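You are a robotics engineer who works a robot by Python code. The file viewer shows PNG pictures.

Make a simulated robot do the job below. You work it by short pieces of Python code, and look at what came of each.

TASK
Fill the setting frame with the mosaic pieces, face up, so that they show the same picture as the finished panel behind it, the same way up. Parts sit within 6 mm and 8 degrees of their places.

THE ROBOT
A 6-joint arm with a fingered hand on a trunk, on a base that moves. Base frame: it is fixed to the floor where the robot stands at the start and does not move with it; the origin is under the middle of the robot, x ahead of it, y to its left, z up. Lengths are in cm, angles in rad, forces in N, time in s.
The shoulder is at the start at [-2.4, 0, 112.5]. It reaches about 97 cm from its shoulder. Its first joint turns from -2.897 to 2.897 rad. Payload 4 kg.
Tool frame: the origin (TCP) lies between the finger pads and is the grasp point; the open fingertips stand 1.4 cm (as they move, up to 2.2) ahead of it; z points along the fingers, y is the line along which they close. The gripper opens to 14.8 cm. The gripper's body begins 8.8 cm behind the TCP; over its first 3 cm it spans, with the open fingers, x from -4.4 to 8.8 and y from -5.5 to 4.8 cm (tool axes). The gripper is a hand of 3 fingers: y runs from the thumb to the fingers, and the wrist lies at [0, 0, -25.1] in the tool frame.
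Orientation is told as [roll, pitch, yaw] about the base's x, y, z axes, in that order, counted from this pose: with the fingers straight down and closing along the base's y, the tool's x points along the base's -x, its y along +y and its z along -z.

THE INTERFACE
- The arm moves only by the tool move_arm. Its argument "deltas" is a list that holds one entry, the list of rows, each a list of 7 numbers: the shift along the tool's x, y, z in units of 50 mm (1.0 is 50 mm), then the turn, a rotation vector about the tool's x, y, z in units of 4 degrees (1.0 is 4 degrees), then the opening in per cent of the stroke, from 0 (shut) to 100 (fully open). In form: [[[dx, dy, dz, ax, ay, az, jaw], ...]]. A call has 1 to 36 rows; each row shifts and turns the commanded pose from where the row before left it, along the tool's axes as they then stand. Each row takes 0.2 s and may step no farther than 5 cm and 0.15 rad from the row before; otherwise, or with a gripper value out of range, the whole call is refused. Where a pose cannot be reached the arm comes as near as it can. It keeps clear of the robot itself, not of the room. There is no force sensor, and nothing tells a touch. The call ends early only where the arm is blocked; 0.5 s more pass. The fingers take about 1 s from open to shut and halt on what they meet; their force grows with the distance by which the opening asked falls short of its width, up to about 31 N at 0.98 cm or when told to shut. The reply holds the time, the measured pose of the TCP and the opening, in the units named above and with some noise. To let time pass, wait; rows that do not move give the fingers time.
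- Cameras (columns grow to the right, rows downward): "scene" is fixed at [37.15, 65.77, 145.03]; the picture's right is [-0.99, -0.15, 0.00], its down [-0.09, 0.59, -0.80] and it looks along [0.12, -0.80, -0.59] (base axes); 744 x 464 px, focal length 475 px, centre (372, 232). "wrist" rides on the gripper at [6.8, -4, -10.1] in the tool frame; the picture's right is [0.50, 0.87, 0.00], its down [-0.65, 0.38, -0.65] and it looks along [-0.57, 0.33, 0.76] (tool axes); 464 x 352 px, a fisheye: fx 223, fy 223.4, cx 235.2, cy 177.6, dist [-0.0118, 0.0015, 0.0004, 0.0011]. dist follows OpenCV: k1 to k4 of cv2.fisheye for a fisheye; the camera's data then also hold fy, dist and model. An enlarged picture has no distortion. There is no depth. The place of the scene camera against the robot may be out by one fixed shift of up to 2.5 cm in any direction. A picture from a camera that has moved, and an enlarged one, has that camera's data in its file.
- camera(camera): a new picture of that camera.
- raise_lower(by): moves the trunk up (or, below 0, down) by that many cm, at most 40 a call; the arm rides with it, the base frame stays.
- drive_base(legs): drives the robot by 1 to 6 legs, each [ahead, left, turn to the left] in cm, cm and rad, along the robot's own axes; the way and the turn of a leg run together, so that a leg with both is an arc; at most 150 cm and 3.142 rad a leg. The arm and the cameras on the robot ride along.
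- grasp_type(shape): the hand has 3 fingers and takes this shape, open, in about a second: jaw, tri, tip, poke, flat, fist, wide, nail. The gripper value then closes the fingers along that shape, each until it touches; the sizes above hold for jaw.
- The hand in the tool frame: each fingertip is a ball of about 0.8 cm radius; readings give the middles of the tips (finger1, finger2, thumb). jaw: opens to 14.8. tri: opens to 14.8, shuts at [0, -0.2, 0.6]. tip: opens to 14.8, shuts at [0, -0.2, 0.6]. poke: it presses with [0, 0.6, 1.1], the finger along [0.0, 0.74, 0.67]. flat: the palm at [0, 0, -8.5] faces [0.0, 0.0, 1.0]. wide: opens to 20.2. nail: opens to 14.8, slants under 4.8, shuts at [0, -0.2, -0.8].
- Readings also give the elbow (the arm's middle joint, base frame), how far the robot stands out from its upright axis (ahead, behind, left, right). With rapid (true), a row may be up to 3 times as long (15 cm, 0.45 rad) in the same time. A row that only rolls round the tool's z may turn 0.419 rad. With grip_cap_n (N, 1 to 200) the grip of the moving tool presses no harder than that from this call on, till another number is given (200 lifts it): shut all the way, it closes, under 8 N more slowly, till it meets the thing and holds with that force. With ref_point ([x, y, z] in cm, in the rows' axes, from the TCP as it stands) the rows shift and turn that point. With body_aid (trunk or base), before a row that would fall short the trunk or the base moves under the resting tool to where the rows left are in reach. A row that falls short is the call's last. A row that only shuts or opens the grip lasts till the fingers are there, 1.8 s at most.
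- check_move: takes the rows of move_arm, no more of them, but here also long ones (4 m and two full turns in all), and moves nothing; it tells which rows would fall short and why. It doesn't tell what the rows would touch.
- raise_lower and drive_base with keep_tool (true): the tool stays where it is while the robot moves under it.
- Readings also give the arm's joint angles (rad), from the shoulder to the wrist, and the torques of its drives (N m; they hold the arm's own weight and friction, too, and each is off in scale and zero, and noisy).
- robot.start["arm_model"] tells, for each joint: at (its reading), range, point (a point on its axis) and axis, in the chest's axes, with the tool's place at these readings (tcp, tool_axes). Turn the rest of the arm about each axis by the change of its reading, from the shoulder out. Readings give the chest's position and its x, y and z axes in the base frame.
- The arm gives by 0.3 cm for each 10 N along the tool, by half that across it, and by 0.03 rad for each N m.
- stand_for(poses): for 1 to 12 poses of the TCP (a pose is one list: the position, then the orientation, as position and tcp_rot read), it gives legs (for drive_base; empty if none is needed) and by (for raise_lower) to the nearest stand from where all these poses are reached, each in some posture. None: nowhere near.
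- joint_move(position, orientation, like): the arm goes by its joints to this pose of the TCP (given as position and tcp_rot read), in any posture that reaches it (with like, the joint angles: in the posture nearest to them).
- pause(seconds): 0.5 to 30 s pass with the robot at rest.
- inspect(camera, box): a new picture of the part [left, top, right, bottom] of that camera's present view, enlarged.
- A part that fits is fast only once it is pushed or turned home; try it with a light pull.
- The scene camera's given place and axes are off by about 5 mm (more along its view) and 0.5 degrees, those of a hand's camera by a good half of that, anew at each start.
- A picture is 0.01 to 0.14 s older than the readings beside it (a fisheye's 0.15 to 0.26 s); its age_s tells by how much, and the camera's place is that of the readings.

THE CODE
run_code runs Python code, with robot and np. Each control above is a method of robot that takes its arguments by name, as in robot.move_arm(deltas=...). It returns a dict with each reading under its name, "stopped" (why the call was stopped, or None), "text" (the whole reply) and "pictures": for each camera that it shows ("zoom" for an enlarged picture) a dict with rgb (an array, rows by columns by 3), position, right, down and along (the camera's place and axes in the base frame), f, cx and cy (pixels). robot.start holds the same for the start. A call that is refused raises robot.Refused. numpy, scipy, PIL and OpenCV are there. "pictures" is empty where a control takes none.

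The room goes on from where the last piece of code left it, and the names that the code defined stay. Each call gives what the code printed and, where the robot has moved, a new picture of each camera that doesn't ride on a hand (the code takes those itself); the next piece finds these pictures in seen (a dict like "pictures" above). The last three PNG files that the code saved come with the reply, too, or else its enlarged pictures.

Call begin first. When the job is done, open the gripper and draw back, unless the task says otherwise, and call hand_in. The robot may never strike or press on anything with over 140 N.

Request:
begin()

```text
The code runs in /workdir/runs/start0.
clock: 0.0
position: [19.39, -37.41, 113.58]
tcp_rot: [-0.001, 0.0, 0.0]
width: 14.78
shape: jaw
fingertips: [[7.05, 4.11, 0.56], [-7.11, 4.22, 0.56], [0.02, -8.16, 0.62]]
joint angles: [1.117, 0.108, 0.0, 1.803, 0.129, 1.175, -2.735]
joint torques: [0.57, -12.61, -1.26, -5.11, -0.24, -0.08, 0.13]
elbow: [5.81, -7.01, 148.4]
trunk travel left (down, up): [-27.5, 4.2]
robot x, y, heading: [0.04, -0.06, 0.001]
stands out: [27.8, 27.8, 35.7, 46.5]
chest position: [-5.49, 0.02, 112.88]
chest axes: [[0.9912, 0.0, -0.1322], [0.0, 1.0, 0.0], [0.1322, 0.0, 0.9912]]
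at 0 s; pictures: scene
```

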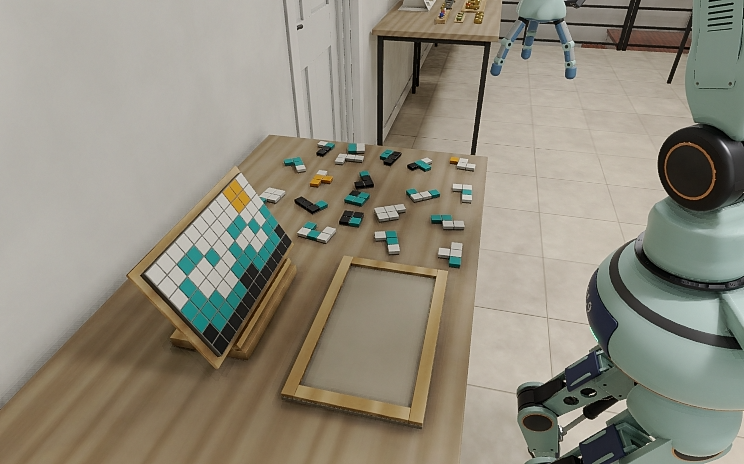

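```python
import json
from PIL import Image
s=robot.start
for k,v in s.items():
    if k not in('pictures','text'): print(k,v)
for k,p in s['pictures'].items():
    print(k,{a:b for a,b in p.items() if a!='rgb'})
r=robot.inspect(camera='scene',box=[250,130,490,280]); Image.fromarray(r['pictures']['zoom']['rgb']).save('z1.png')
print({a:b for a,b in r['pictures']['zoom'].items() if a!='rgb'}, r['pictures']['zoom']['rgb'].shape)
r=robot.inspect(camera='scene',box=[110,160,330,380]); Image.fromarray(r['pictures']['zoom']['rgb']).save('z2.png')
r=robot.camera(camera='wrist'); Image.fromarray(r['pictures']['wrist']['rgb']).save('w.png')
print({a:b for a,b in r['pictures']['wrist'].items() if a!='rgb'})
```

```text
stopped None
clock 0.0
position [19.39, -37.41, 113.58]
tcp_rot [-0.001, 0.0, 0.0]
width 14.78
shape jaw
fingertips [[7.05, 4.11, 0.56], [-7.11, 4.22, 0.56], [0.02, -8.16, 0.62]]
joint angles [1.117, 0.108, 0.0, 1.803, 0.129, 1.175, -2.735]
joint torques [0.57, -12.61, -1.26, -5.11, -0.24, -0.08, 0.13]
elbow [5.81, -7.01, 148.4]
trunk travel left (down, up) [-27.5, 4.2]
robot x, y, heading [0.04, -0.06, 0.001]
stands out [27.8, 27.8, 35.7, 46.5]
chest position [-5.49, 0.02, 112.88]
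chest axes [[0.9912, 0.0, -0.1322], [0.0, 1.0, 0.0], [0.1322, 0.0, 0.9912]]
arm_model {'at': [1.11666, 0.10838, 0.0, 1.80275, 0.12968, 1.17461, -2.73441], 'range': [[-2.86234, 2.86234], [-1.46608, 2.05949], [0.0, 0.0], [0.03491, 2.56563], [-2.86234, 2.86234], [-2.00713, 2.00713], [-3.00197, 3.00197]], 'point': [[3.0, 0.0, -16.75], [3.0, 0.0, 0.0], [3.53, -1.09, 11.17], [6.44, -7.04, 36.81], [11.57, -17.55, 36.7], [21.29, -37.45, 28.85], [22.21, -37.45, 21.92]], 'axis': [[0.0, 0.0, -1.0], [0.8986, 0.4387, 0.0], [0.0, 0.0, 0.0], [0.8986, 0.4387, 0.0], [0.4135, -0.8471, -0.3339], [0.91, 0.3962, 0.1219], [0.1328, 0.0, -0.9911]], 'slides': [False, False, False, False, False, False, False], 'tcp': [24.61, -37.46, 4.01], 'tool_axes': [[-0.9911, -0.0002, -0.1328], [-0.0002, 1.0, -0.0001], [0.1328, 0.0, -0.9911]]}
scene {'position': array([ 37.15,  65.77, 145.03]), 'right': array([-0.9891, -0.1469,  0.    ]), 'down': array([-0.0873,  0.5877, -0.8044]), 'along': array([ 0.1182, -0.7957, -0.5941]), 'f': 474.7, 'cx': 372.0, 'cy': 232.0, 'age_s': 0.042}
wrist {'position': array([ 12.47, -41.39, 123.74]), 'right': array([-4.997e-01,  8.662e-01,  2.000e-04]), 'down': array([0.6555, 0.3781, 0.6538]), 'along': array([ 0.5662,  0.3268, -0.7568]), 'f': 223.0, 'cx': 235.2, 'cy': 177.6, 'fy': 223.4, 'dist': array([-0.0118,  0.0015,  0.0004,  0.0011]), 'model': 'fisheye', 'age_s': 0.239}
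{'position': array([ 37.15,  65.77, 145.03]), 'right': array([-0.9891, -0.1469,  0.    ]), 'down': array([-0.0873,  0.5877, -0.8044]), 'along': array([ 0.1182, -0.7957, -0.5941]), 'f': 1468.4, 'cx': 378.2, 'cy': 315.5, 'age_s': 0.042} (464, 744, 3)
{'position': array([ 12.47, -41.39, 123.74]), 'right': array([-4.997e-01,  8.662e-01,  2.000e-04]), 'down': array([0.6555, 0.3781, 0.6538]), 'along': array([ 0.5662,  0.3268, -0.7568]), 'f': 223.0, 'cx': 235.2, 'cy': 177.6, 'fy': 223.4, 'dist': array([-0.0118,  0.0015,  0.0004,  0.0011]), 'model': 'fisheye', 'age_s': 0.239}
at 0 s; pictures: z1.png, z2.png, w.png
```

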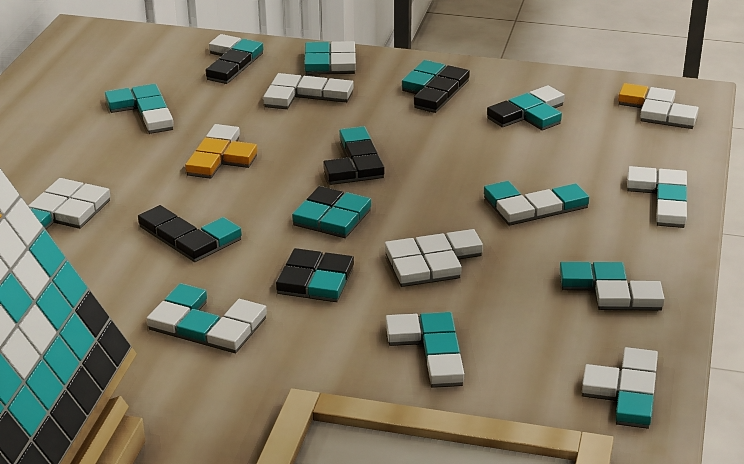

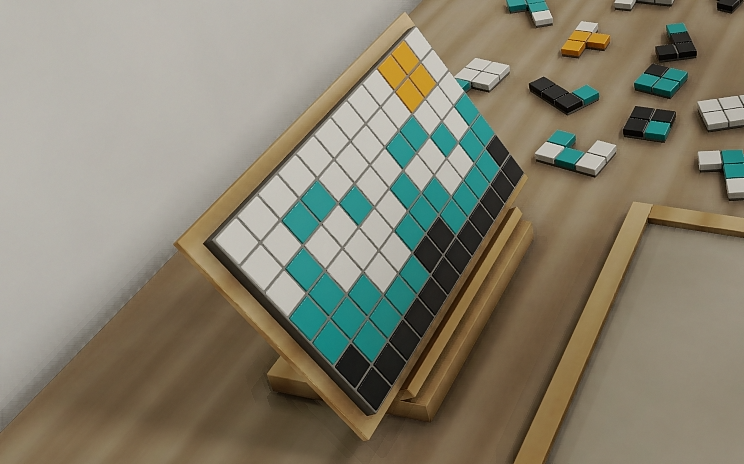

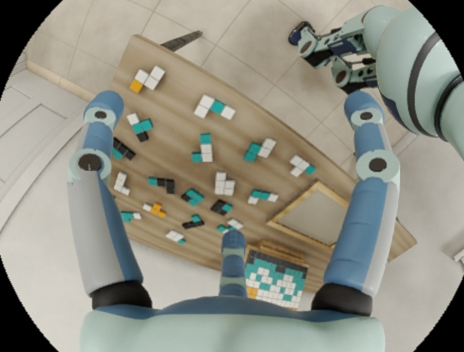

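```python
import pickle
Z={}
def zoom(name,cam,box):
    r=robot.inspect(camera=cam,box=box); p=r['pictures']['zoom']; Z[name]=p
    Image.fromarray(p['rgb']).save(name+'.png'); return p
zoom('frame','scene',[265,245,465,440])
zoom('pA','scene',[255,135,380,250])
zoom('pB','scene',[365,140,490,275])
```

```text
at 0 s; pictures: frame.png, pA.png, pB.png
```

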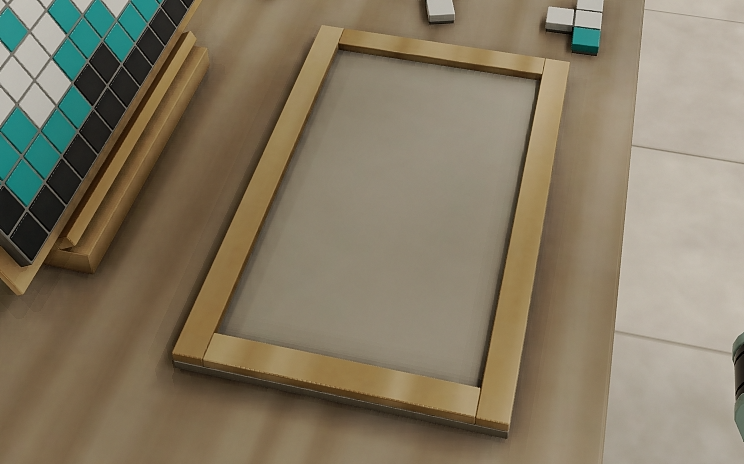

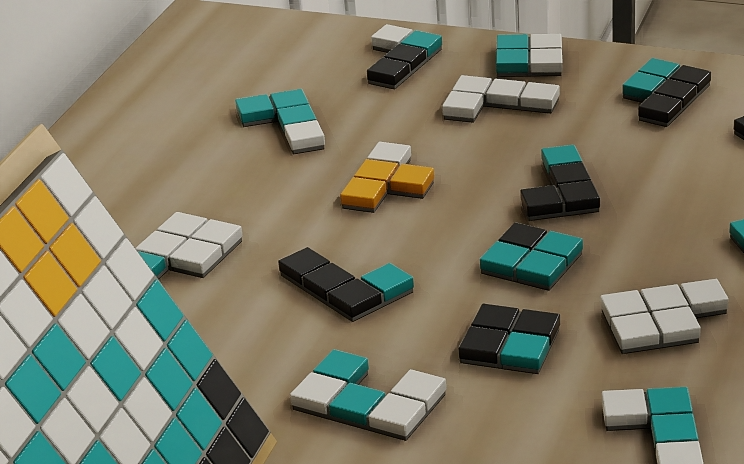

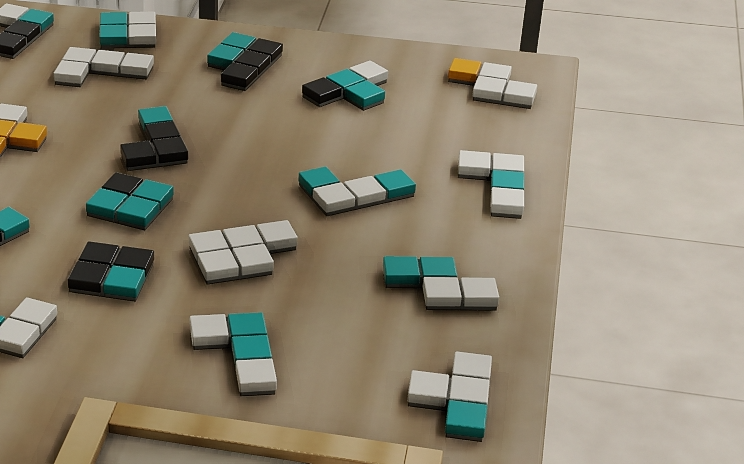

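```python
import time, cv2
lib = r'''
import numpy as np, cv2, pickle
from PIL import Image, ImageDraw
from scipy.spatial.transform import Rotation as Rot
R0=np.diag([-1.,1.,-1.])
def rpy2R(r):
    return Rot.from_euler('xyz',r).as_matrix()@R0
def R2rpy(R):
    return Rot.from_matrix(R@R0.T).as_euler('xyz')
def camR(p):
    R=np.stack([p['right'],p['down'],p['along']],1).astype(float)
    u,s,vt=np.linalg.svd(R); return u@vt
def rays(p,uv):
    uv=np.asarray(uv,float).reshape(-1,2)
    x=(uv[:,0]-p['cx'])/p['f']; y=(uv[:,1]-p['cy'])/p.get('fy',p['f'])
    if p.get('model')=='fisheye':
        td=np.hypot(x,y); k=p['dist']; t=td.copy()
        for i in range(12):
            t=td/(1+k[0]*t**2+k[1]*t**4+k[2]*t**6+k[3]*t**8)
        s=np.sin(t)/np.maximum(td,1e-9)
        d=np.stack([x*s,y*s,np.cos(t)],1)
    else:
        d=np.stack([x,y,np.ones_like(x)],1); d/=np.linalg.norm(d,axis=1)[:,None]
    return d@camR(p).T
def proj(p,X):
    X=np.asarray(X,float); sh=X.shape[:-1]
    c=(X.reshape(-1,3)-np.asarray(p['position']))@camR(p)
    if p.get('model')=='fisheye':
        r=np.hypot(c[:,0],c[:,1]); t=np.arctan2(r,c[:,2]); k=p['dist']
        td=t*(1+k[0]*t**2+k[1]*t**4+k[2]*t**6+k[3]*t**8)
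        x=c[:,0]/np.maximum(r,1e-9)*td; y=c[:,1]/np.maximum(r,1e-9)*td
    else:
        x=c[:,0]/c[:,2]; y=c[:,1]/c[:,2]
    return np.stack([x*p['f']+p['cx'],y*p.get('fy',p['f'])+p['cy']],1).reshape(sh+(2,))
def onz(p,uv,z):
    d=rays(p,uv); o=np.asarray(p['position'])
    return o+d*((z-o[2])/d[:,2])[:,None]
def tri(obs):
    A=np.zeros((3,3));b=np.zeros(3)
    for p,uv in obs:
        d=rays(p,uv)[0]; M=np.eye(3)-np.outer(d,d); A+=M; b+=M@np.asarray(p['position'])
    X=np.linalg.solve(A,b)
    return X,[np.linalg.norm(np.cross(X-p['position'],rays(p,uv)[0])) for p,uv in obs]
def ortho(p,z,xr,yr,s=10):
    # image up=+x, image right=-y
    xs=np.arange(xr[1],xr[0],-1/s); ys=np.arange(yr[1],yr[0],-1/s)
    X,Y=np.meshgrid(xs,ys,indexing='ij')
    uv=proj(p,np.stack([X,Y,np.full_like(X,z)],-1)).astype(np.float32)
    return cv2.remap(p['rgb'],uv[...,0],uv[...,1],cv2.INTER_CUBIC)
def save(im,n):
    Image.fromarray(np.asarray(im).astype(np.uint8)).save(n+'.png')
'''
open('lib.py','w').write(lib); exec(lib)
ps=s['pictures']['scene']; pw=s['pictures']['wrist']
for a,b in [((455,159),(136,86)),((455,261),(310,170)),((344,256),(266,224)),((487,156),(133,34))]:
    print(tri([(ps,a),(pw,b)]))
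```

```text
(array([ 31.71035412, -52.40614458,  83.99687444]), [np.float64(0.09551872444818468), np.float64(0.09551872444819622)])
(array([31.45610027, -9.52325703, 83.39995121]), [np.float64(0.07041807194022821), np.float64(0.07041807194021657)])
(array([53.64536398, -7.16181463, 83.80715256]), [np.float64(0.1125153695121593), np.float64(0.11251536951216158)])
(array([ 22.65089602, -57.0843189 ,  83.13763538]), [np.float64(0.24552745815416172), np.float64(0.24552745815417298)])
at 0 s; pictures: none, as the robot has not moved
```

```python
zoom('all','scene',[250,125,500,290])
o=ortho(ps,83.8,(15,90),(-65,35),10); save(o,'o1')
o=ortho(Z['all'],83.8,(15,85),(-65,0),14); save(o,'o2')
```

```text
at 0 s; pictures: all.png, o1.png, o2.png
```

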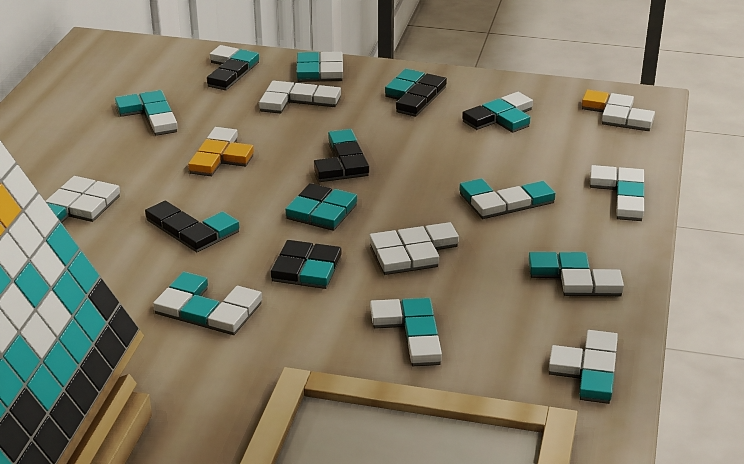

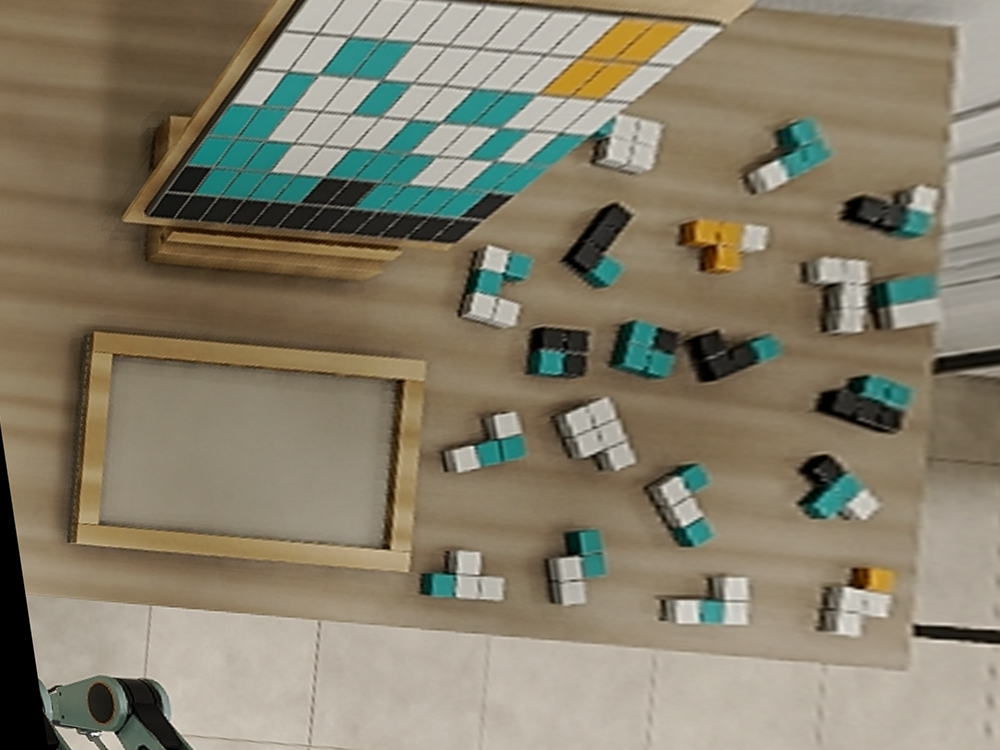

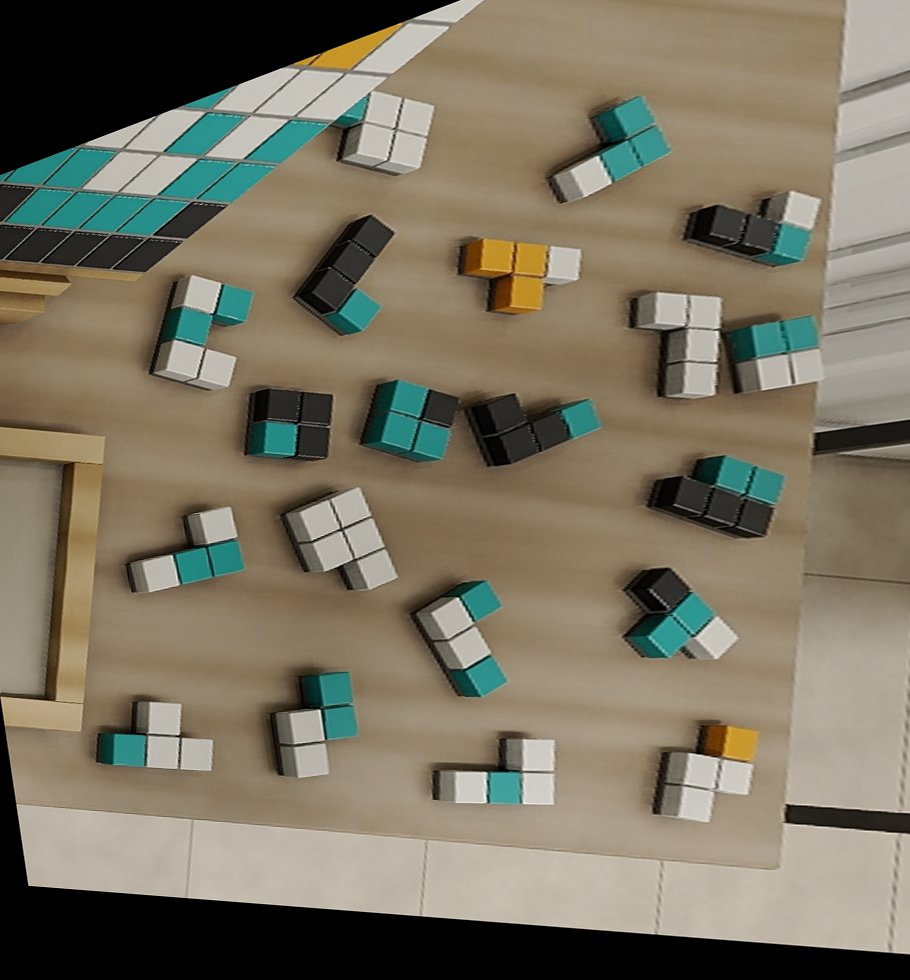

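```python
p=zoom('panel','scene',[110,160,330,380])
src=np.float32([[214,239],[416,26],[523,173],[374,411]])
H=cv2.getPerspectiveTransform(src,np.float32([[20,20],[740,20],[740,440],[20,440]]))
w=cv2.warpPerspective(p['rgb'],H,(760,460),flags=cv2.INTER_CUBIC); save(w,'pan')
def cls(c):
    r,g,b=c
    if r>140 and b<90: return 'O'
    if g>r+40: return 'T'
    if r<90: return 'K'
    return 'W'
PIC=[''.join(cls(w[20+60*i+20:20+60*i+40,20+60*j+20:20+60*j+40].reshape(-1,3).mean(0)) for j in range(12)) for i in range(7)]
print('\n'.join(PIC))
from collections import Counter
print(Counter(''.join(PIC)))
```

```text
WWWWWWWWWOOW
WWTTWWWWWOOW
WTWWTWWTTWWW
TTWWWWTWWTWT
TTTWWTTTWWTT
KTTTTKKTTTTK
KKKKKKKKKKKK
Counter({'W': 37, 'T': 27, 'K': 16, 'O': 4})
at 0 s; pictures: panel.png, pan.png
```

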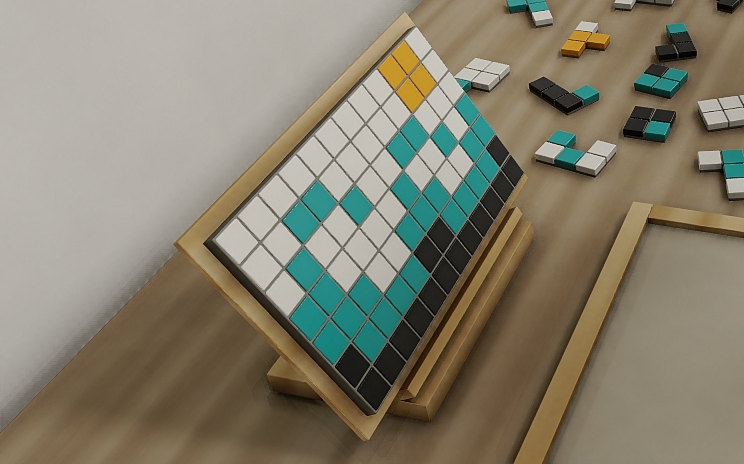

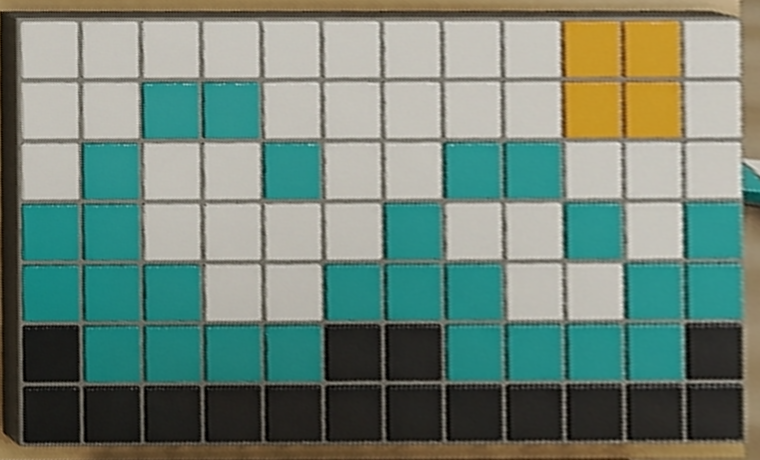

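```python
raw={
1:[(385,110,'W'),(417,117,'W'),(375,145,'W'),(408,152,'W'),(352,103,'T')],
2:[(630,115,'T'),(648,143,'T'),(620,160,'T'),(590,177,'W')],
3:[(724,224,'K'),(758,235,'K'),(790,245,'T'),(800,210,'W')],
4:[(372,233,'K'),(352,261,'K'),(331,289,'K'),(360,310,'T')],
5:[(497,256,'O'),(530,259,'O'),(563,264,'W'),(526,293,'O')],
6:[(672,310,'W'),(706,312,'W'),(704,346,'W'),(702,380,'W')],
7:[(766,338,'T'),(800,333,'T'),(772,372,'W'),(806,366,'W')],
8:[(203,294,'W'),(236,303,'T'),(194,327,'T'),(185,360,'W'),(217,370,'W')],
9:[(282,405,'K'),(316,408,'K'),(280,439,'T'),(314,442,'K')],
10:[(408,400,'T'),(440,408,'K'),(398,433,'T'),(431,442,'T')],
11:[(505,413,'K'),(517,445,'K'),(549,432,'K'),(581,418,'T')],
12:[(732,474,'T'),(765,485,'T'),(688,496,'K'),(721,507,'K'),(754,519,'K')],
13:[(217,525,'W'),(224,558,'T'),(191,566,'T'),(158,573,'W')],
14:[(317,521,'W'),(348,508,'W'),(331,552,'W'),(362,539,'W'),(376,570,'W')],
15:[(480,600,'T'),(448,617,'W'),(465,647,'W'),(482,677,'T')],
16:[(665,590,'K'),(690,613,'T'),(666,637,'T'),(714,637,'W')],
17:[(165,718,'W'),(129,749,'T'),(163,752,'W'),(197,754,'W')],
18:[(333,689,'T'),(338,722,'T'),(304,726,'W'),(308,759,'W')],
19:[(538,754,'W'),(538,788,'W'),(505,788,'T'),(471,787,'W')],
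20:[(736,742,'O'),(733,776,'W'),(699,771,'W'),(695,805,'W')]}
shapes={}
for k,v in raw.items():
    P=np.array([c[:2] for c in v],float)
    ang=[]
    for i in range(len(P)):
        for j in range(i):
            d=P[i]-P[j]
            if np.linalg.norm(d)<41: ang.append(np.exp(4j*np.arctan2(d[1],d[0])))
    a=np.angle(np.mean(ang))/4
    Rm=np.array([[np.cos(a),np.sin(a)],[-np.sin(a),np.cos(a)]])
    Q=np.round((P-P[0])@Rm.T/34).astype(int)  # col,row
    shapes[k]=[(int(q[1]),int(q[0]),c[2]) for q,c in zip(Q,v)]
print(Counter(c[2] for v in shapes.values() for c in v))
pl={}
for k,v in shapes.items():
    pl[k]=[]; cur=v
    for rot in range(4):
        for r0 in range(7):
            for c0 in range(12):
                cells=[(r0+r,c0+c) for r,c,_ in cur]
                if all(0<=r<7 and 0<=c<12 and PIC[r][c]==col[2] for (r,c),col in zip(cells,cur)): pl[k].append((rot,cells))
        cur=[(c,-r,col) for r,c,col in cur]
    print(k,len(pl[k]),end='; ')
sols=[]
def rec(used,asg):
    if len(asg)==20: sols.append(dict(asg)); return
    best=None
    for k in pl:
        if k in asg: continue
        o=[x for x in pl[k] if not any(c in used for c in x[1])]
        if best is None or len(o)<len(best[1]): best=(k,o)
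    for x in best[1]:
        asg[best[0]]=x; rec(used|set(x[1]),asg); del asg[best[0]]
rec(set(),{})
print(len(sols))
for so in sols:
    G=np.zeros((7,12),int)
    for k,(rot,cells) in so.items():
        for c in cells: G[c]=k
    print(G)
```

```text
Counter({'W': 37, 'T': 27, 'K': 16, 'O': 4})
1 10; 2 8; 3 1; 4 7; 5 3; 6 19; 7 7; 8 5; 9 4; 10 3; 11 4; 12 6; 13 5; 14 14; 15 9; 16 4; 17 16; 18 7; 19 11; 20 1; 1
[[ 1  1 19 19  6  6  6 20 20  5  5  5]
 [ 1  1  1 19  6 14 14 14 20 20  5 17]
 [ 2  7  7 19 15 14 14 13 13 13 17 17]
 [ 2  7  7 18 15 15 15 13  8  8  8 17]
 [ 2  2 18 18  3  3 10 10  8 16  8 11]
 [ 9  9 18 12 12  3 10 10  4 16 16 11]
 [ 9  9 12 12 12  3  4  4  4 16 11 11]]
at 0 s; pictures: none, as the robot has not moved
```

```python
SOL=sols[0]
for sh in ['jaw','tri','tip','nail']:
    r=robot.grasp_type(shape=sh)
    print(sh,r['width'],r['fingertips'])
    for j in [60,40,30,20,10,0]:
        r=robot.move_arm(deltas=[[[0,0,0,0,0,0,j]]])
        print('  ',j,r['width'],r['fingertips'],r['position'],r['tcp_rot'])
        if j==20:
            zoom('h_'+sh,'scene',[480,0,600,100])
print(r['text'])
```

```text
jaw 14.78 [[7.05, 4.11, 0.56], [-7.11, 4.22, 0.56], [0.02, -8.16, 0.62]]
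   60 8.81 [[4.47, 2.56, 0.59], [-4.56, 2.61, 0.54], [-0.06, -5.29, 0.62]] [19.39, -37.41, 113.58] [-0.001, 0.0, 0.0]
   40 5.89 [[3.16, 1.79, 0.57], [-3.19, 1.72, 0.62], [0.07, -3.67, 0.63]] [19.39, -37.41, 113.58] [-0.001, 0.0, 0.0]
   30 4.39 [[2.65, 1.4, 0.66], [-2.58, 1.54, 0.57], [0.04, -3.01, 0.61]] [19.39, -37.41, 113.58] [-0.001, 0.0, 0.0]
   20 3.03 [[1.54, 1.03, 0.5], [-1.6, 1.02, 0.4], [-0.04, -1.84, 0.41]] [19.39, -37.41, 113.58] [-0.001, 0.0, 0.0]
   10 1.58 [[0.78, 0.42, 0.24], [-0.82, 0.52, 0.32], [0.03, -1.24, 0.45]] [19.39, -37.41, 113.58] [-0.001, 0.0, 0.0]
   0 0.02 [[0.45, 0.4, 0.6], [-0.48, 0.42, 0.67], [0.01, -0.52, 0.56]] [19.39, -37.41, 113.58] [-0.001, 0.0, 0.0]
tri 13.8 [[6.39, 3.67, 0.99], [-6.41, 3.68, 0.91], [-0.01, -7.57, 0.74]]
   60 8.86 [[4.54, 2.6, 0.64], [-4.48, 2.61, 0.64], [0.1, -5.35, 0.57]] [19.39, -37.41, 113.58] [-0.001, 0.0, 0.0]
   40 5.64 [[3.06, 1.68, 0.52], [-3.01, 1.68, 0.46], [-0.04, -3.67, 0.47]] [19.39, -37.41, 113.58] [-0.001, 0.0, 0.0]
   30 4.23 [[2.24, 1.28, 0.45], [-2.23, 1.3, 0.5], [-0.01, -2.75, 0.57]] [19.39, -37.41, 113.58] [-0.001, 0.0, 0.0]
   20 3.01 [[2.08, 0.98, 0.52], [-2.03, 1.08, 0.46], [0.06, -2.2, 0.58]] [19.39, -37.41, 113.58] [-0.001, 0.0, 0.0]
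   10 1.53 [[0.81, 0.33, 0.34], [-0.79, 0.36, 0.3], [0.01, -1.04, 0.32]] [19.39, -37.41, 113.58] [-0.001, 0.0, 0.0]
   0 0.0 [[0.47, 0.32, 0.6], [-0.49, 0.26, 0.53], [0.0, -0.65, 0.57]] [19.39, -37.41, 113.58] [-0.001, 0.0, 0.0]
tip 13.91 [[6.66, 3.89, 0.81], [-6.6, 3.86, 0.79], [0.01, -7.63, 0.88]]
   60 8.79 [[4.39, 2.48, 0.7], [-4.33, 2.51, 0.59], [0.02, -5.23, 0.53]] [19.39, -37.41, 113.58] [-0.001, 0.0, 0.0]
   40 5.59 [[3.02, 1.75, 0.52], [-3.01, 1.65, 0.46], [0.07, -3.66, 0.46]] [19.39, -37.41, 113.58] [-0.001, 0.0, 0.0]
   30 4.23 [[2.51, 1.43, 0.57], [-2.49, 1.5, 0.61], [-0.04, -3.06, 0.57]] [19.39, -37.41, 113.58] [-0.001, 0.0, 0.0]
   20 2.89 [[1.6, 0.88, 0.41], [-1.59, 0.94, 0.46], [-0.01, -2.04, 0.44]] [19.39, -37.41, 113.58] [-0.001, 0.0, 0.0]
   10 1.39 [[1.22, 0.68, 0.58], [-1.2, 0.73, 0.54], [0.04, -1.47, 0.61]] [19.39, -37.41, 113.58] [-0.001, 0.0, 0.0]
   0 0.01 [[0.43, 0.42, 0.63], [-0.52, 0.4, 0.66], [0.0, -0.55, 0.68]] [19.39, -37.41, 113.58] [-0.001, 0.0, 0.0]
nail 13.87 [[6.43, 3.65, 0.92], [-6.42, 3.69, 0.92], [0.01, -7.58, 0.91]]
   60 8.86 [[4.52, 2.66, 0.65], [-4.43, 2.55, 0.63], [-0.04, -5.41, 0.69]] [19.39, -37.41, 113.58] [-0.001, 0.0, 0.0]
   40 5.8 [[2.45, 1.43, -0.28], [-2.4, 1.36, -0.34], [0.03, -3.07, -0.21]] [19.39, -37.41, 113.58] [-0.001, 0.0, 0.0]
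   30 4.68 [[2.64, 1.48, -0.81], [-2.57, 1.55, -0.8], [0.0, -2.94, -0.82]] [19.39, -37.41, 113.58] [-0.001, 0.0, 0.0]
   20 2.77 [[1.63, 0.99, -0.84], [-1.74, 0.96, -0.87], [0.01, -2.21, -0.94]] [19.39, -37.41, 113.58] [-0.001, 0.0, 0.0]
   10 1.34 [[0.92, 0.5, -1.08], [-0.87, 0.49, -1.12], [-0.02, -1.43, -0.92]] [19.39, -37.41, 113.58] [-0.001, 0.0, 0.0]
   0 0.0 [[0.57, 0.25, -0.78], [-0.51, 0.37, -0.8], [-0.04, -0.46, -0.77]] [19.39, -37.41, 113.58] [-0.001, 0.0, 0.0]
clock: 34.1
position: [19.39, -37.41, 113.58]
tcp_rot: [-0.001, 0.0, 0.0]
width: 0.0
shape: nail
fingertips: [[0.57, 0.25, -0.78], [-0.51, 0.37, -0.8], [-0.04, -0.46, -0.77]]
joint angles: [1.117, 0.108, 0.0, 1.803, 0.129, 1.175, -2.735]
joint torques: [0.58, -12.64, -1.59, -4.65, -0.31, -0.07, 0.18]
elbow: [5.81, -7.01, 148.4]
joints allow a turn about the tool's z of: [5.76, -0.175]
trunk travel left (down, up): [-27.5, 4.2]
robot x, y, heading: [0.04, -0.06, 0.001]
stands out: [26.0, 27.8, 35.7, 43.6]
chest position: [-5.49, 0.02, 112.88]
chest axes: [[0.9912, 0.0, -0.1322], [0.0, 1.0, 0.0], [0.1322, 0.0, 0.9912]]
at 34 s; pictures: scene, h_tri.png, h_tip.png, h_nail.png
```

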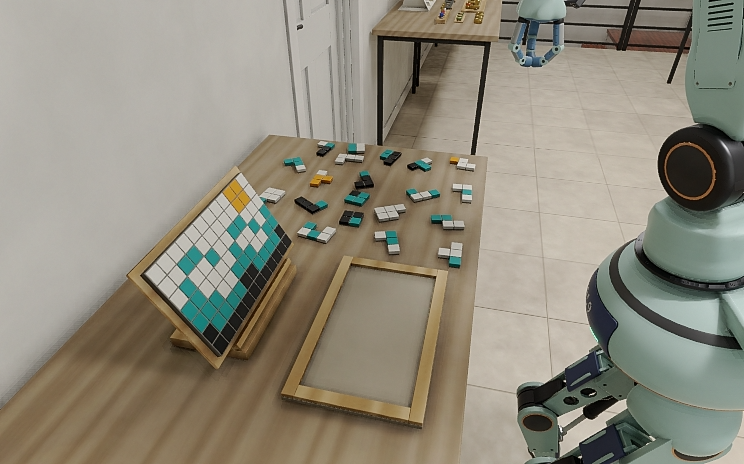

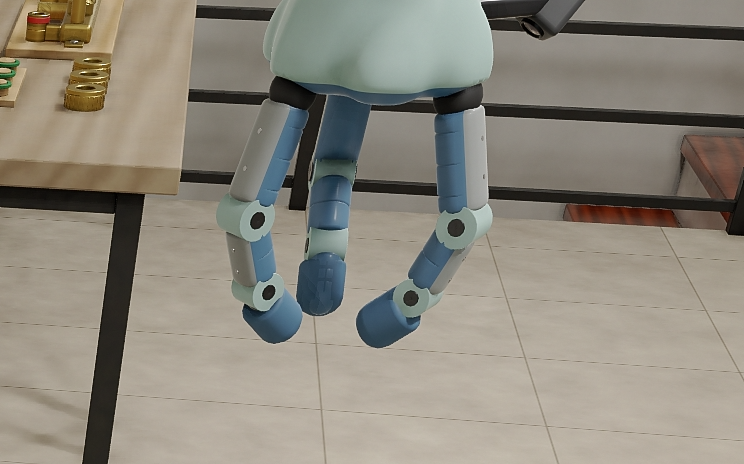

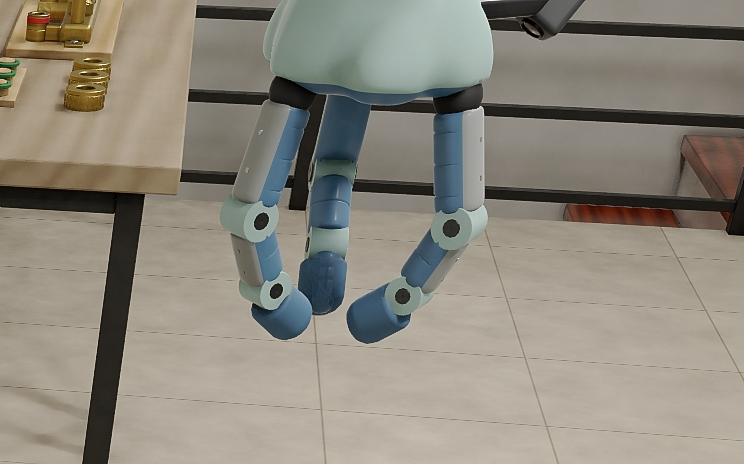

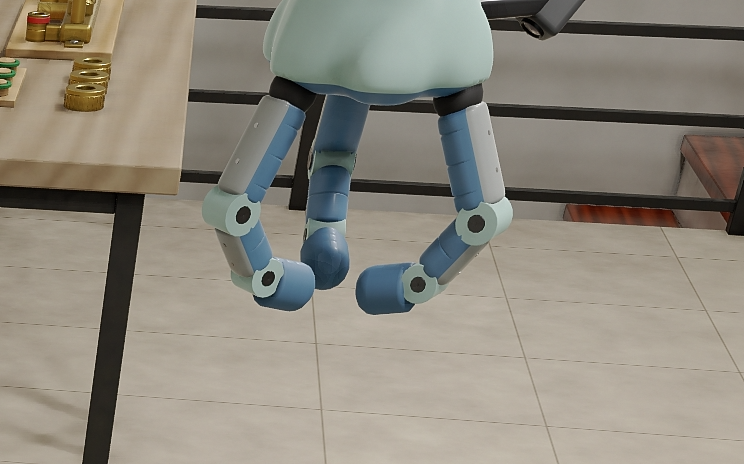

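```python
lib2 = r'''
class S: pass
def upd(r):
    S.r=r; S.pos=np.array(r['position']); S.R=rpy2R(r['tcp_rot']); S.q=np.array(r['joint angles']); S.tips=np.array(r['fingertips']); S.w=r['width']
    return r
def sync():
    S.cp=S.pos.copy(); S.cR=S.R.copy()
def Ry(yaw,pitch=0,roll=0): return rpy2R([roll,pitch,yaw])
def mkrows(p0,R0_,p1,R1,jaw,step=4.0,astep=0.13,turn=None,nmin=1,ease=False):
    rv=Rot.from_matrix(R0_.T@R1).as_rotvec()
    if turn is not None: rv=np.array(turn,float)
    n=max(nmin,int(np.ceil(np.linalg.norm(p1-p0)/step-1e-9)),int(np.ceil(np.linalg.norm(rv)/astep-1e-9)))
    rows=[];R=R0_.copy()
    for i in range(n):
        d=R.T@((p1-p0)/n); a=rv/n
        rows.append([float(x) for x in list(d/5)+list(np.degrees(a)/4)+[jaw]])
        R=R@Rot.from_rotvec(a).as_matrix()
    return rows
def run(rows,**kw):
    for i in range(0,len(rows),36):
        r=upd(robot.move_arm(deltas=[rows[i:i+36]],**kw))
        if r['stopped']:
            print('STOPPED',r['stopped'],r['position'],r['tcp_rot']); sync(); raise RuntimeError('stopped')
    return r
def go(p=None,R=None,jaw=None,step=4.0,astep=0.13,turn=None,nmin=1,**kw):
    p=S.cp.copy() if p is None else np.array(p,float); R=S.cR if R is None else R
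    if jaw is not None: S.jaw=jaw
    rows=mkrows(S.cp,S.cR,p,R,S.jaw,step,astep,turn,nmin)
    r=run(rows,**kw); S.cp=p; S.cR=R
    return r
def err():
    return np.round(S.pos-S.cp,2),np.round(Rot.from_matrix(S.R@S.cR.T).as_rotvec(),4)
def wait(t=0.5): return upd(robot.pause(seconds=t))
def chk(p,R,turn=None):
    rows=mkrows(S.cp,S.cR,np.array(p,float),R,S.jaw,20,0.5,turn)
    return robot.check_move(deltas=[rows])['text']
def wcam(name=None):
    r=robot.camera(camera='wrist'); p=r['pictures']['wrist']
    if name: save(p['rgb'],name); Z[name]=p
    return p
'''
open('lib2.py','w').write(lib2); exec(lib2)
r=robot.grasp_type(shape='jaw'); upd(r); sync(); S.jaw=100
print(r['text'])
for p,yaw in [((42,10,100),0),((42,-20,100),0),((42,10,85),0),((60,-30,85),0),((70,-50,85),0),((75,-45,85),0)]:
    print(p,chk(p,Ry(yaw)))
    print(robot.stand_for(poses=[list(p)+[0,0,yaw]])['text'])
```

```text
clock: 35.0
position: [19.39, -37.42, 113.58]
tcp_rot: [-0.001, 0.0, 0.0]
width: 13.83
shape: jaw
fingertips: [[6.44, 3.68, 0.84], [-6.4, 3.78, 0.8], [-0.02, -7.76, 0.82]]
joint angles: [1.117, 0.108, 0.0, 1.803, 0.129, 1.175, -2.735]
joint torques: [0.68, -12.85, -1.24, -5.13, -0.28, -0.09, 0.17]
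elbow: [5.81, -7.01, 148.4]
trunk travel left (down, up): [-27.5, 4.2]
robot x, y, heading: [0.04, -0.06, 0.001]
stands out: [27.4, 27.8, 35.7, 46.1]
chest position: [-5.49, 0.02, 112.88]
chest axes: [[0.9912, 0.0, -0.1322], [0.0, 1.0, 0.0], [0.1322, 0.0, 0.9912]]
(42, 10, 100) every row is in reach
fingertips at the last pose, as now bent (base frame): [[35.1, 14.0, 99.5], [49.1, 14.1, 99.5], [42.1, 1.8, 99.5]]
legs: []
by: 0.0
(42, -20, 100) every row is in reach
fingertips at the last pose, as now bent (base frame): [[35.1, -16.0, 99.5], [49.1, -15.9, 99.5], [42.1, -28.2, 99.5]]
legs: []
by: 0.0
(42, 10, 85) every row is in reach
fingertips at the last pose, as now bent (base frame): [[35.1, 14.0, 84.5], [49.1, 14.1, 84.5], [42.1, 1.8, 84.5]]
legs: []
by: 0.0
(60, -30, 85) every row is in reach
fingertips at the last pose, as now bent (base frame): [[53.1, -26.0, 84.5], [67.1, -25.9, 84.5], [60.1, -38.2, 84.5]]
legs: [[15.0, 0.0, 0.0]]
by: 0.0
(70, -50, 85) would fall short: row 3 (row 3: the arm is stretched; short by 19.9 cm and 0.0 rad; no clear posture reaches the last pose from here; it does with the base 30.0 cm ahead and 0.0 to the left; with body_aid the robot looks for a place from which the rows are in reach)
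fingertips at the last pose, as now bent (base frame): [[63.1, -46.0, 84.5], [77.1, -45.9, 84.5], [70.1, -58.2, 84.5]]
legs: [[30.0, -15.0, 0.0]]
by: -20.0
(75, -45, 85) would fall short: row 3, 4 (row 3: the arm is stretched; short by 6.0 cm and 0.0 rad; no clear posture reaches the last pose from here; it does with the base 30.0 cm ahead and 0.0 to the left; with body_aid the robot looks for a place from which the rows are in reach)
fingertips at the last pose, as now bent (base frame): [[68.1, -41.0, 84.5], [82.1, -40.9, 84.5], [75.1, -53.2, 84.5]]
legs: [[30.0, -22.5, 0.0]]
by: -20.0
at 35 s; pictures: scene
```

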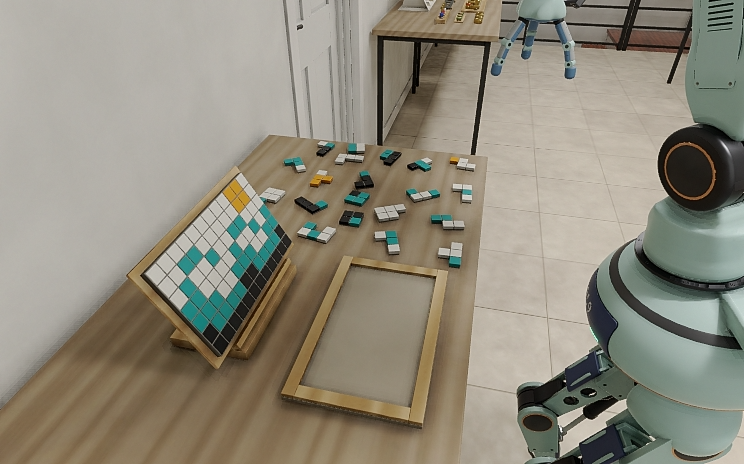

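```python
go((38,-18,106),Ry(-0.52),jaw=100); print(S.r['text']); print(err())
wait(0.5)
p=wcam('w1')
p=zoom('w1z','wrist',[130,20,340,180])
print({a:b for a,b in p.items() if a!='rgb'},p['rgb'].shape)
```

```text
clock: 37.2
position: [38.4, -17.69, 106.1]
tcp_rot: [-0.004, -0.003, -0.52]
width: 14.67
shape: jaw
fingertips: [[6.95, 4.0, 0.6], [-7.12, 4.12, 0.58], [-0.03, -8.19, 0.62]]
joint angles: [0.435, 0.152, 0.0, 1.897, 0.063, 0.97, -1.518]
joint torques: [0.17, -14.24, -1.04, -4.35, -0.23, -0.15, 0.18]
elbow: [11.05, -3.85, 147.31]
joints allow a turn about the tool's z of: [4.538, -1.396]
trunk travel left (down, up): [-27.5, 4.2]
robot x, y, heading: [0.04, -0.06, 0.001]
stands out: [47.4, 27.8, 35.6, 26.1]
chest position: [-5.51, -0.0, 112.88]
chest axes: [[0.9912, 0.0, -0.132], [0.0, 1.0, 0.0002], [0.132, -0.0002, 0.9912]]
(array([0.4 , 0.31, 0.1 ]), array([-0.005 , -0.0006, -0.    ]))
{'position': array([ 30.45, -17.69, 116.37]), 'right': array([-0.005,  1.   , -0.002]), 'down': array([0.7551, 0.005 , 0.6556]), 'along': array([ 0.6556,  0.0018, -0.7551]), 'f': 363.8, 'cx': 232.3, 'cy': 403.5, 'age_s': 0.21} (464, 464, 3)
at 38 s; pictures: scene, w1.png, w1z.png
```

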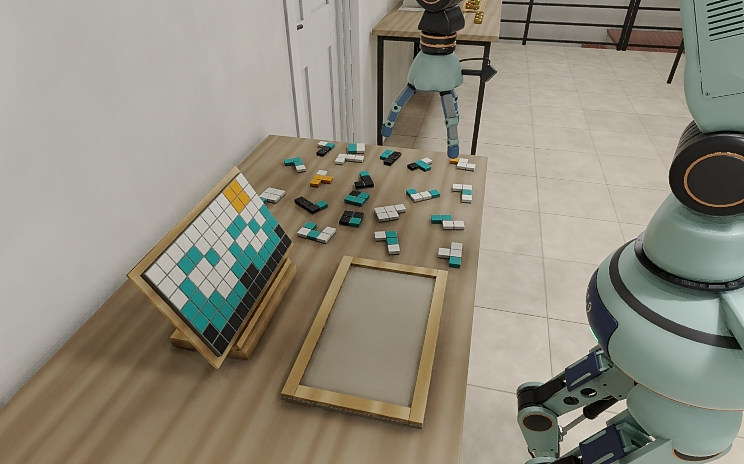

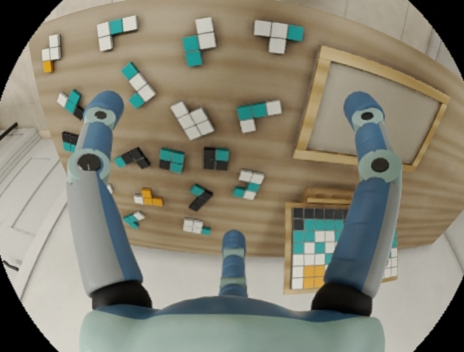

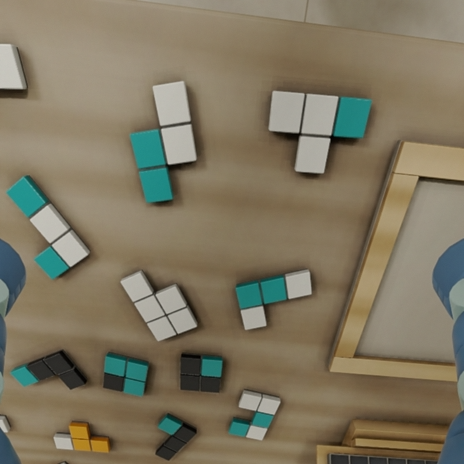

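```python
wait(1); print(err())
for p in [(38,-18,104),(38,-16,104),(36,-16,104),(38,-18,104),(38,-18,100),(38,-18,100),(38.2,-18,100),(38.4,-18,100),(38,-18,100)]:
    go(p); e=err(); wait(0.5); print(p,e,err(),S.r['chest position'],S.r['robot x, y, heading'])
```

```text
(array([0.4 , 0.31, 0.11]), array([-0.0041, -0.0011,  0.001 ]))
(38, -18, 104) (array([0.21, 0.3 , 0.22]), array([-0.0036, -0.0002,  0.001 ])) (array([0.2 , 0.29, 0.22]), array([-0.0041, -0.0011,  0.001 ])) [-5.49, 0.02, 112.88] [0.04, -0.06, 0.001]
(38, -16, 104) (array([0.24, 0.18, 0.12]), array([-0.0058, -0.0001,  0.001 ])) (array([0.24, 0.15, 0.12]), array([-0.0041, -0.0011,  0.001 ])) [-5.48, 0.01, 112.88] [0.04, -0.06, 0.001]
(36, -16, 104) (array([0.11, 0.09, 0.2 ]), array([-0.0024, -0.0021,  0.001 ])) (array([0.09, 0.14, 0.22]), array([-0.0041, -0.0011,  0.001 ])) [-5.48, 0.02, 112.88] [0.04, -0.06, 0.001]
(38, -18, 104) (array([0.1 , 0.06, 0.26]), array([-0.0004,  0.0014,  0.    ])) (array([0.07, 0.1 , 0.26]), array([-0.0032, -0.0016,  0.004 ])) [-5.49, 0.03, 112.88] [0.04, -0.06, 0.001]
(38, -18, 100) (array([0.13, 0.1 , 0.25]), array([-0.0027, -0.0007,  0.004 ])) (array([0.1 , 0.08, 0.28]), array([-0.0032, -0.0016,  0.004 ])) [-5.49, 0.02, 112.88] [0.04, -0.06, 0.001]
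(38, -18, 100) (array([0.11, 0.08, 0.28]), array([-0.0032, -0.0016,  0.004 ])) (array([0.11, 0.08, 0.28]), array([-0.0032, -0.0016,  0.004 ])) [-5.48, 0.02, 112.88] [0.04, -0.06, 0.001]
(38.2, -18, 100) (array([0.06, 0.  , 0.36]), array([-0.0027, -0.0007,  0.004 ])) (array([0.06, 0.01, 0.36]), array([-0.0032, -0.0016,  0.004 ])) [-5.49, 0.02, 112.88] [0.04, -0.06, 0.001]
(38.4, -18, 100) (array([0.22, 0.16, 0.17]), array([-0.0027, -0.0007,  0.004 ])) (array([0.2 , 0.16, 0.17]), array([-0.0032, -0.0016,  0.004 ])) [-5.48, 0.02, 112.88] [0.04, -0.06, 0.001]
(38, -18, 100) (array([0.19, 0.06, 0.09]), array([-0.0032, -0.0016,  0.004 ])) (array([0.2 , 0.08, 0.07]), array([-0.0032, -0.0016,  0.004 ])) [-5.49, 0.02, 112.88] [0.04, -0.06, 0.001]
at 48 s; pictures: scene
```

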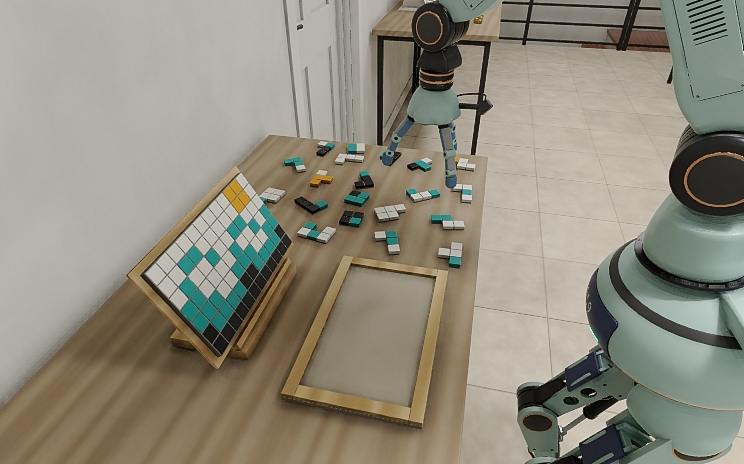

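```python
def zat(cam,X,half,name=None):
    # enlarged picture round world point X; half = half box size in px
    if cam=='scene': pc=S.scene
    else:
        pc=dict(S.wr); Rt=S.R
        pc['position']=S.pos+Rt@S.wpos; 
        for k,v in zip(('right','down','along'),(Rt@S.wR).T): pc[k]=v
    u,v=proj(pc,np.array(X,float))
    hx=half*(744/464 if cam=='scene' else 1)
    W,Hh=(744,464) if cam=='scene' else (464,352)
    u=np.clip(u,hx,W-hx); v=np.clip(v,half,Hh-half)
    r=robot.inspect(camera=cam,box=[float(u-hx),float(v-half),float(u+hx),float(v+half)]); p=r['pictures']['zoom']
    p['tp']=S.pos.copy(); p['tR']=S.R.copy(); p['cam']=cam
    if name: Z[name]=p; save(p['rgb'],name)
    return p
S.scene={k:v for k,v in ps.items() if k!='rgb'}
pw=wcam(); S.wr={k:v for k,v in pw.items() if k!='rgb'}
S.wpos=S.R.T@(pw['position']-S.pos); S.wR=S.R.T@camR(pw); print(S.wpos,S.wR.T)
go((27,-12,94)); wait(.5)
zat('wrist',(31.5,-11.6,83.8),45,'a')
zat('wrist',(35,-6,83.8),45,'b')
zat('scene',(32.5,-9,83.8),25,'c')
```

```text
[  6.98635862  -3.96604952 -10.11309272] [[ 0.49714627  0.86766581  0.00127715]
 [-0.65701289  0.37740912 -0.6526074 ]
 [-0.56672714  0.32360223  0.75769515]]
at 50 s; pictures: scene, a.png, b.png, c.png
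```

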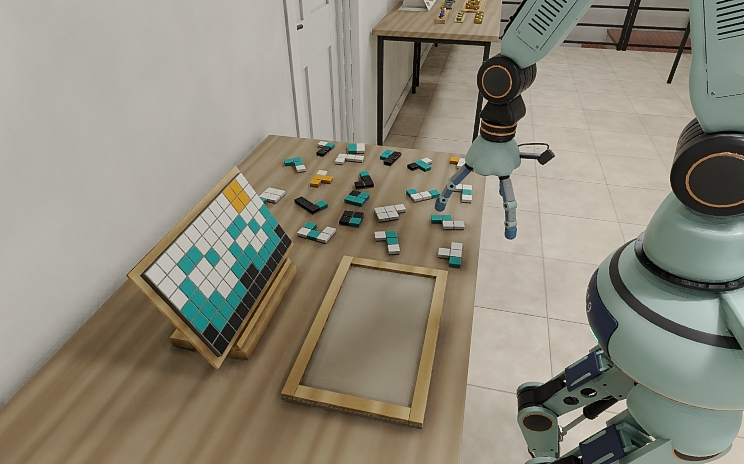

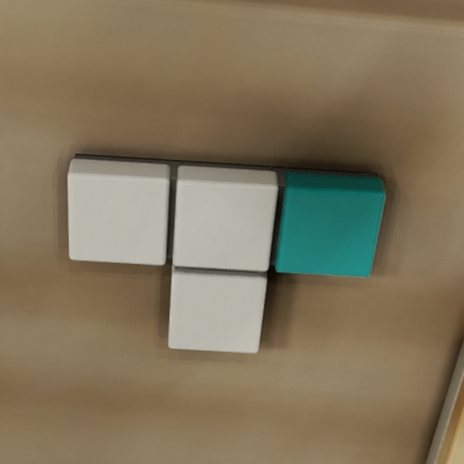

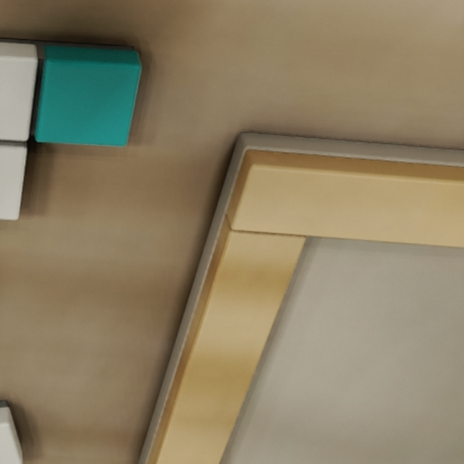

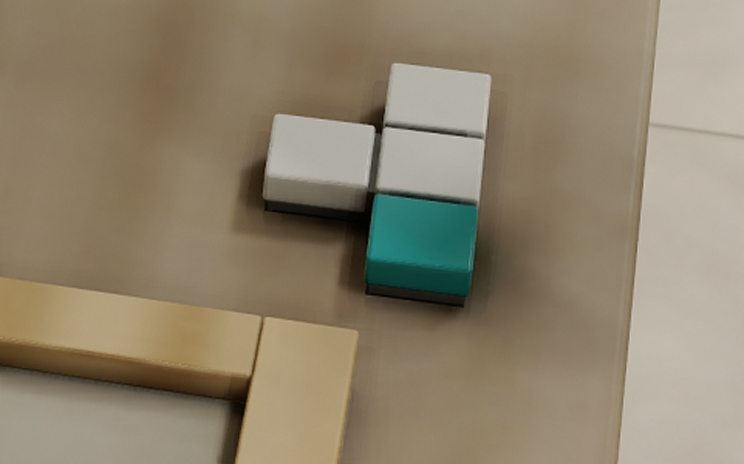

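```python
zat('wrist',(31.3,-10.3,83.5),22,'a')
def wfull():
    p=wcam(); p['tp']=S.pos.copy(); p['tR']=S.R.copy(); p['cam']='wrist'; return p
CAL=[]
tg=[(31.5,-11.6,83.8),(33.5,-22.6,83.8),(45.5,-14,83.8),(36,-5.5,84),(52,-6,84)]
def calview(p,yaw,tg=tg):
    go(p,Ry(yaw),turn=None); wait(0.7)
    v={'full':wfull(),'z':[],'q':S.q.copy(),'cp':S.cp.copy(),'cR':S.cR.copy()}
    for X in tg:
        d=np.linalg.norm(np.array(X)-v['full']['position'])
        v['z'].append(zat('wrist',X,max(30,223*6/d)))
    CAL.append(v)
    print(p,yaw,err(),np.round(S.R.T@(v['full']['position']-S.pos),2),S.q)
calview((36,-14,96),-0.52)
calview((36,-14,96),0.5)
calview((38,-12,100),-1.5)
calview((38,-14,96),-2.5)
calview((38,-14,98),-3.5)
calview((38,-14,96),-4.5)
save(np.vstack([np.hstack([cv2.resize(z['rgb'],(232,232)) for z in v['z']]) for v in CAL]),'b')
```

```text
(36, -14, 96) -0.52 (array([0.  , 0.11, 0.16]), array([-0.0037, -0.0025,  0.001 ])) [  6.75  -4.02 -10.02] [ 0.358  0.234  0.     2.124  0.073  0.656 -1.464]
(36, -14, 96) 0.5 (array([0.09, 0.06, 0.15]), array([-0.0008, -0.0027,  0.001 ])) [  6.81  -4.14 -10.13] [ 0.361  0.239  0.     2.119  0.079  0.66  -2.492]
(38, -12, 100) -1.5 (array([-0.09,  0.02,  0.18]), array([-0.0029, -0.0012, -0.001 ])) [  6.9   -3.81 -10.  ] [ 0.3    0.185  0.     2.046  0.054  0.782 -0.407]
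(38, -14, 96) -2.5 (array([ 0.01, -0.04,  0.1 ]), array([ 0.0024, -0.0032,  0.003 ])) [  6.97  -3.98 -10.07] [0.347 0.274 0.    2.058 0.077 0.686 0.524]
(38, -14, 98) -3.5 (array([0.18, 0.02, 0.18]), array([ 0.0001, -0.0054,  0.0068])) [  6.79  -3.96 -10.04] [0.346 0.234 0.    2.046 0.07  0.733 1.531]
(38, -14, 96) -4.5 (array([0.21, 0.13, 0.17]), array([-0.0023, -0.0036,  0.0068])) [ 6.94 -3.95 -9.97] [0.342 0.276 0.    2.058 0.07  0.682 2.531]
at 67 s; pictures: scene, a.png, b.png
```

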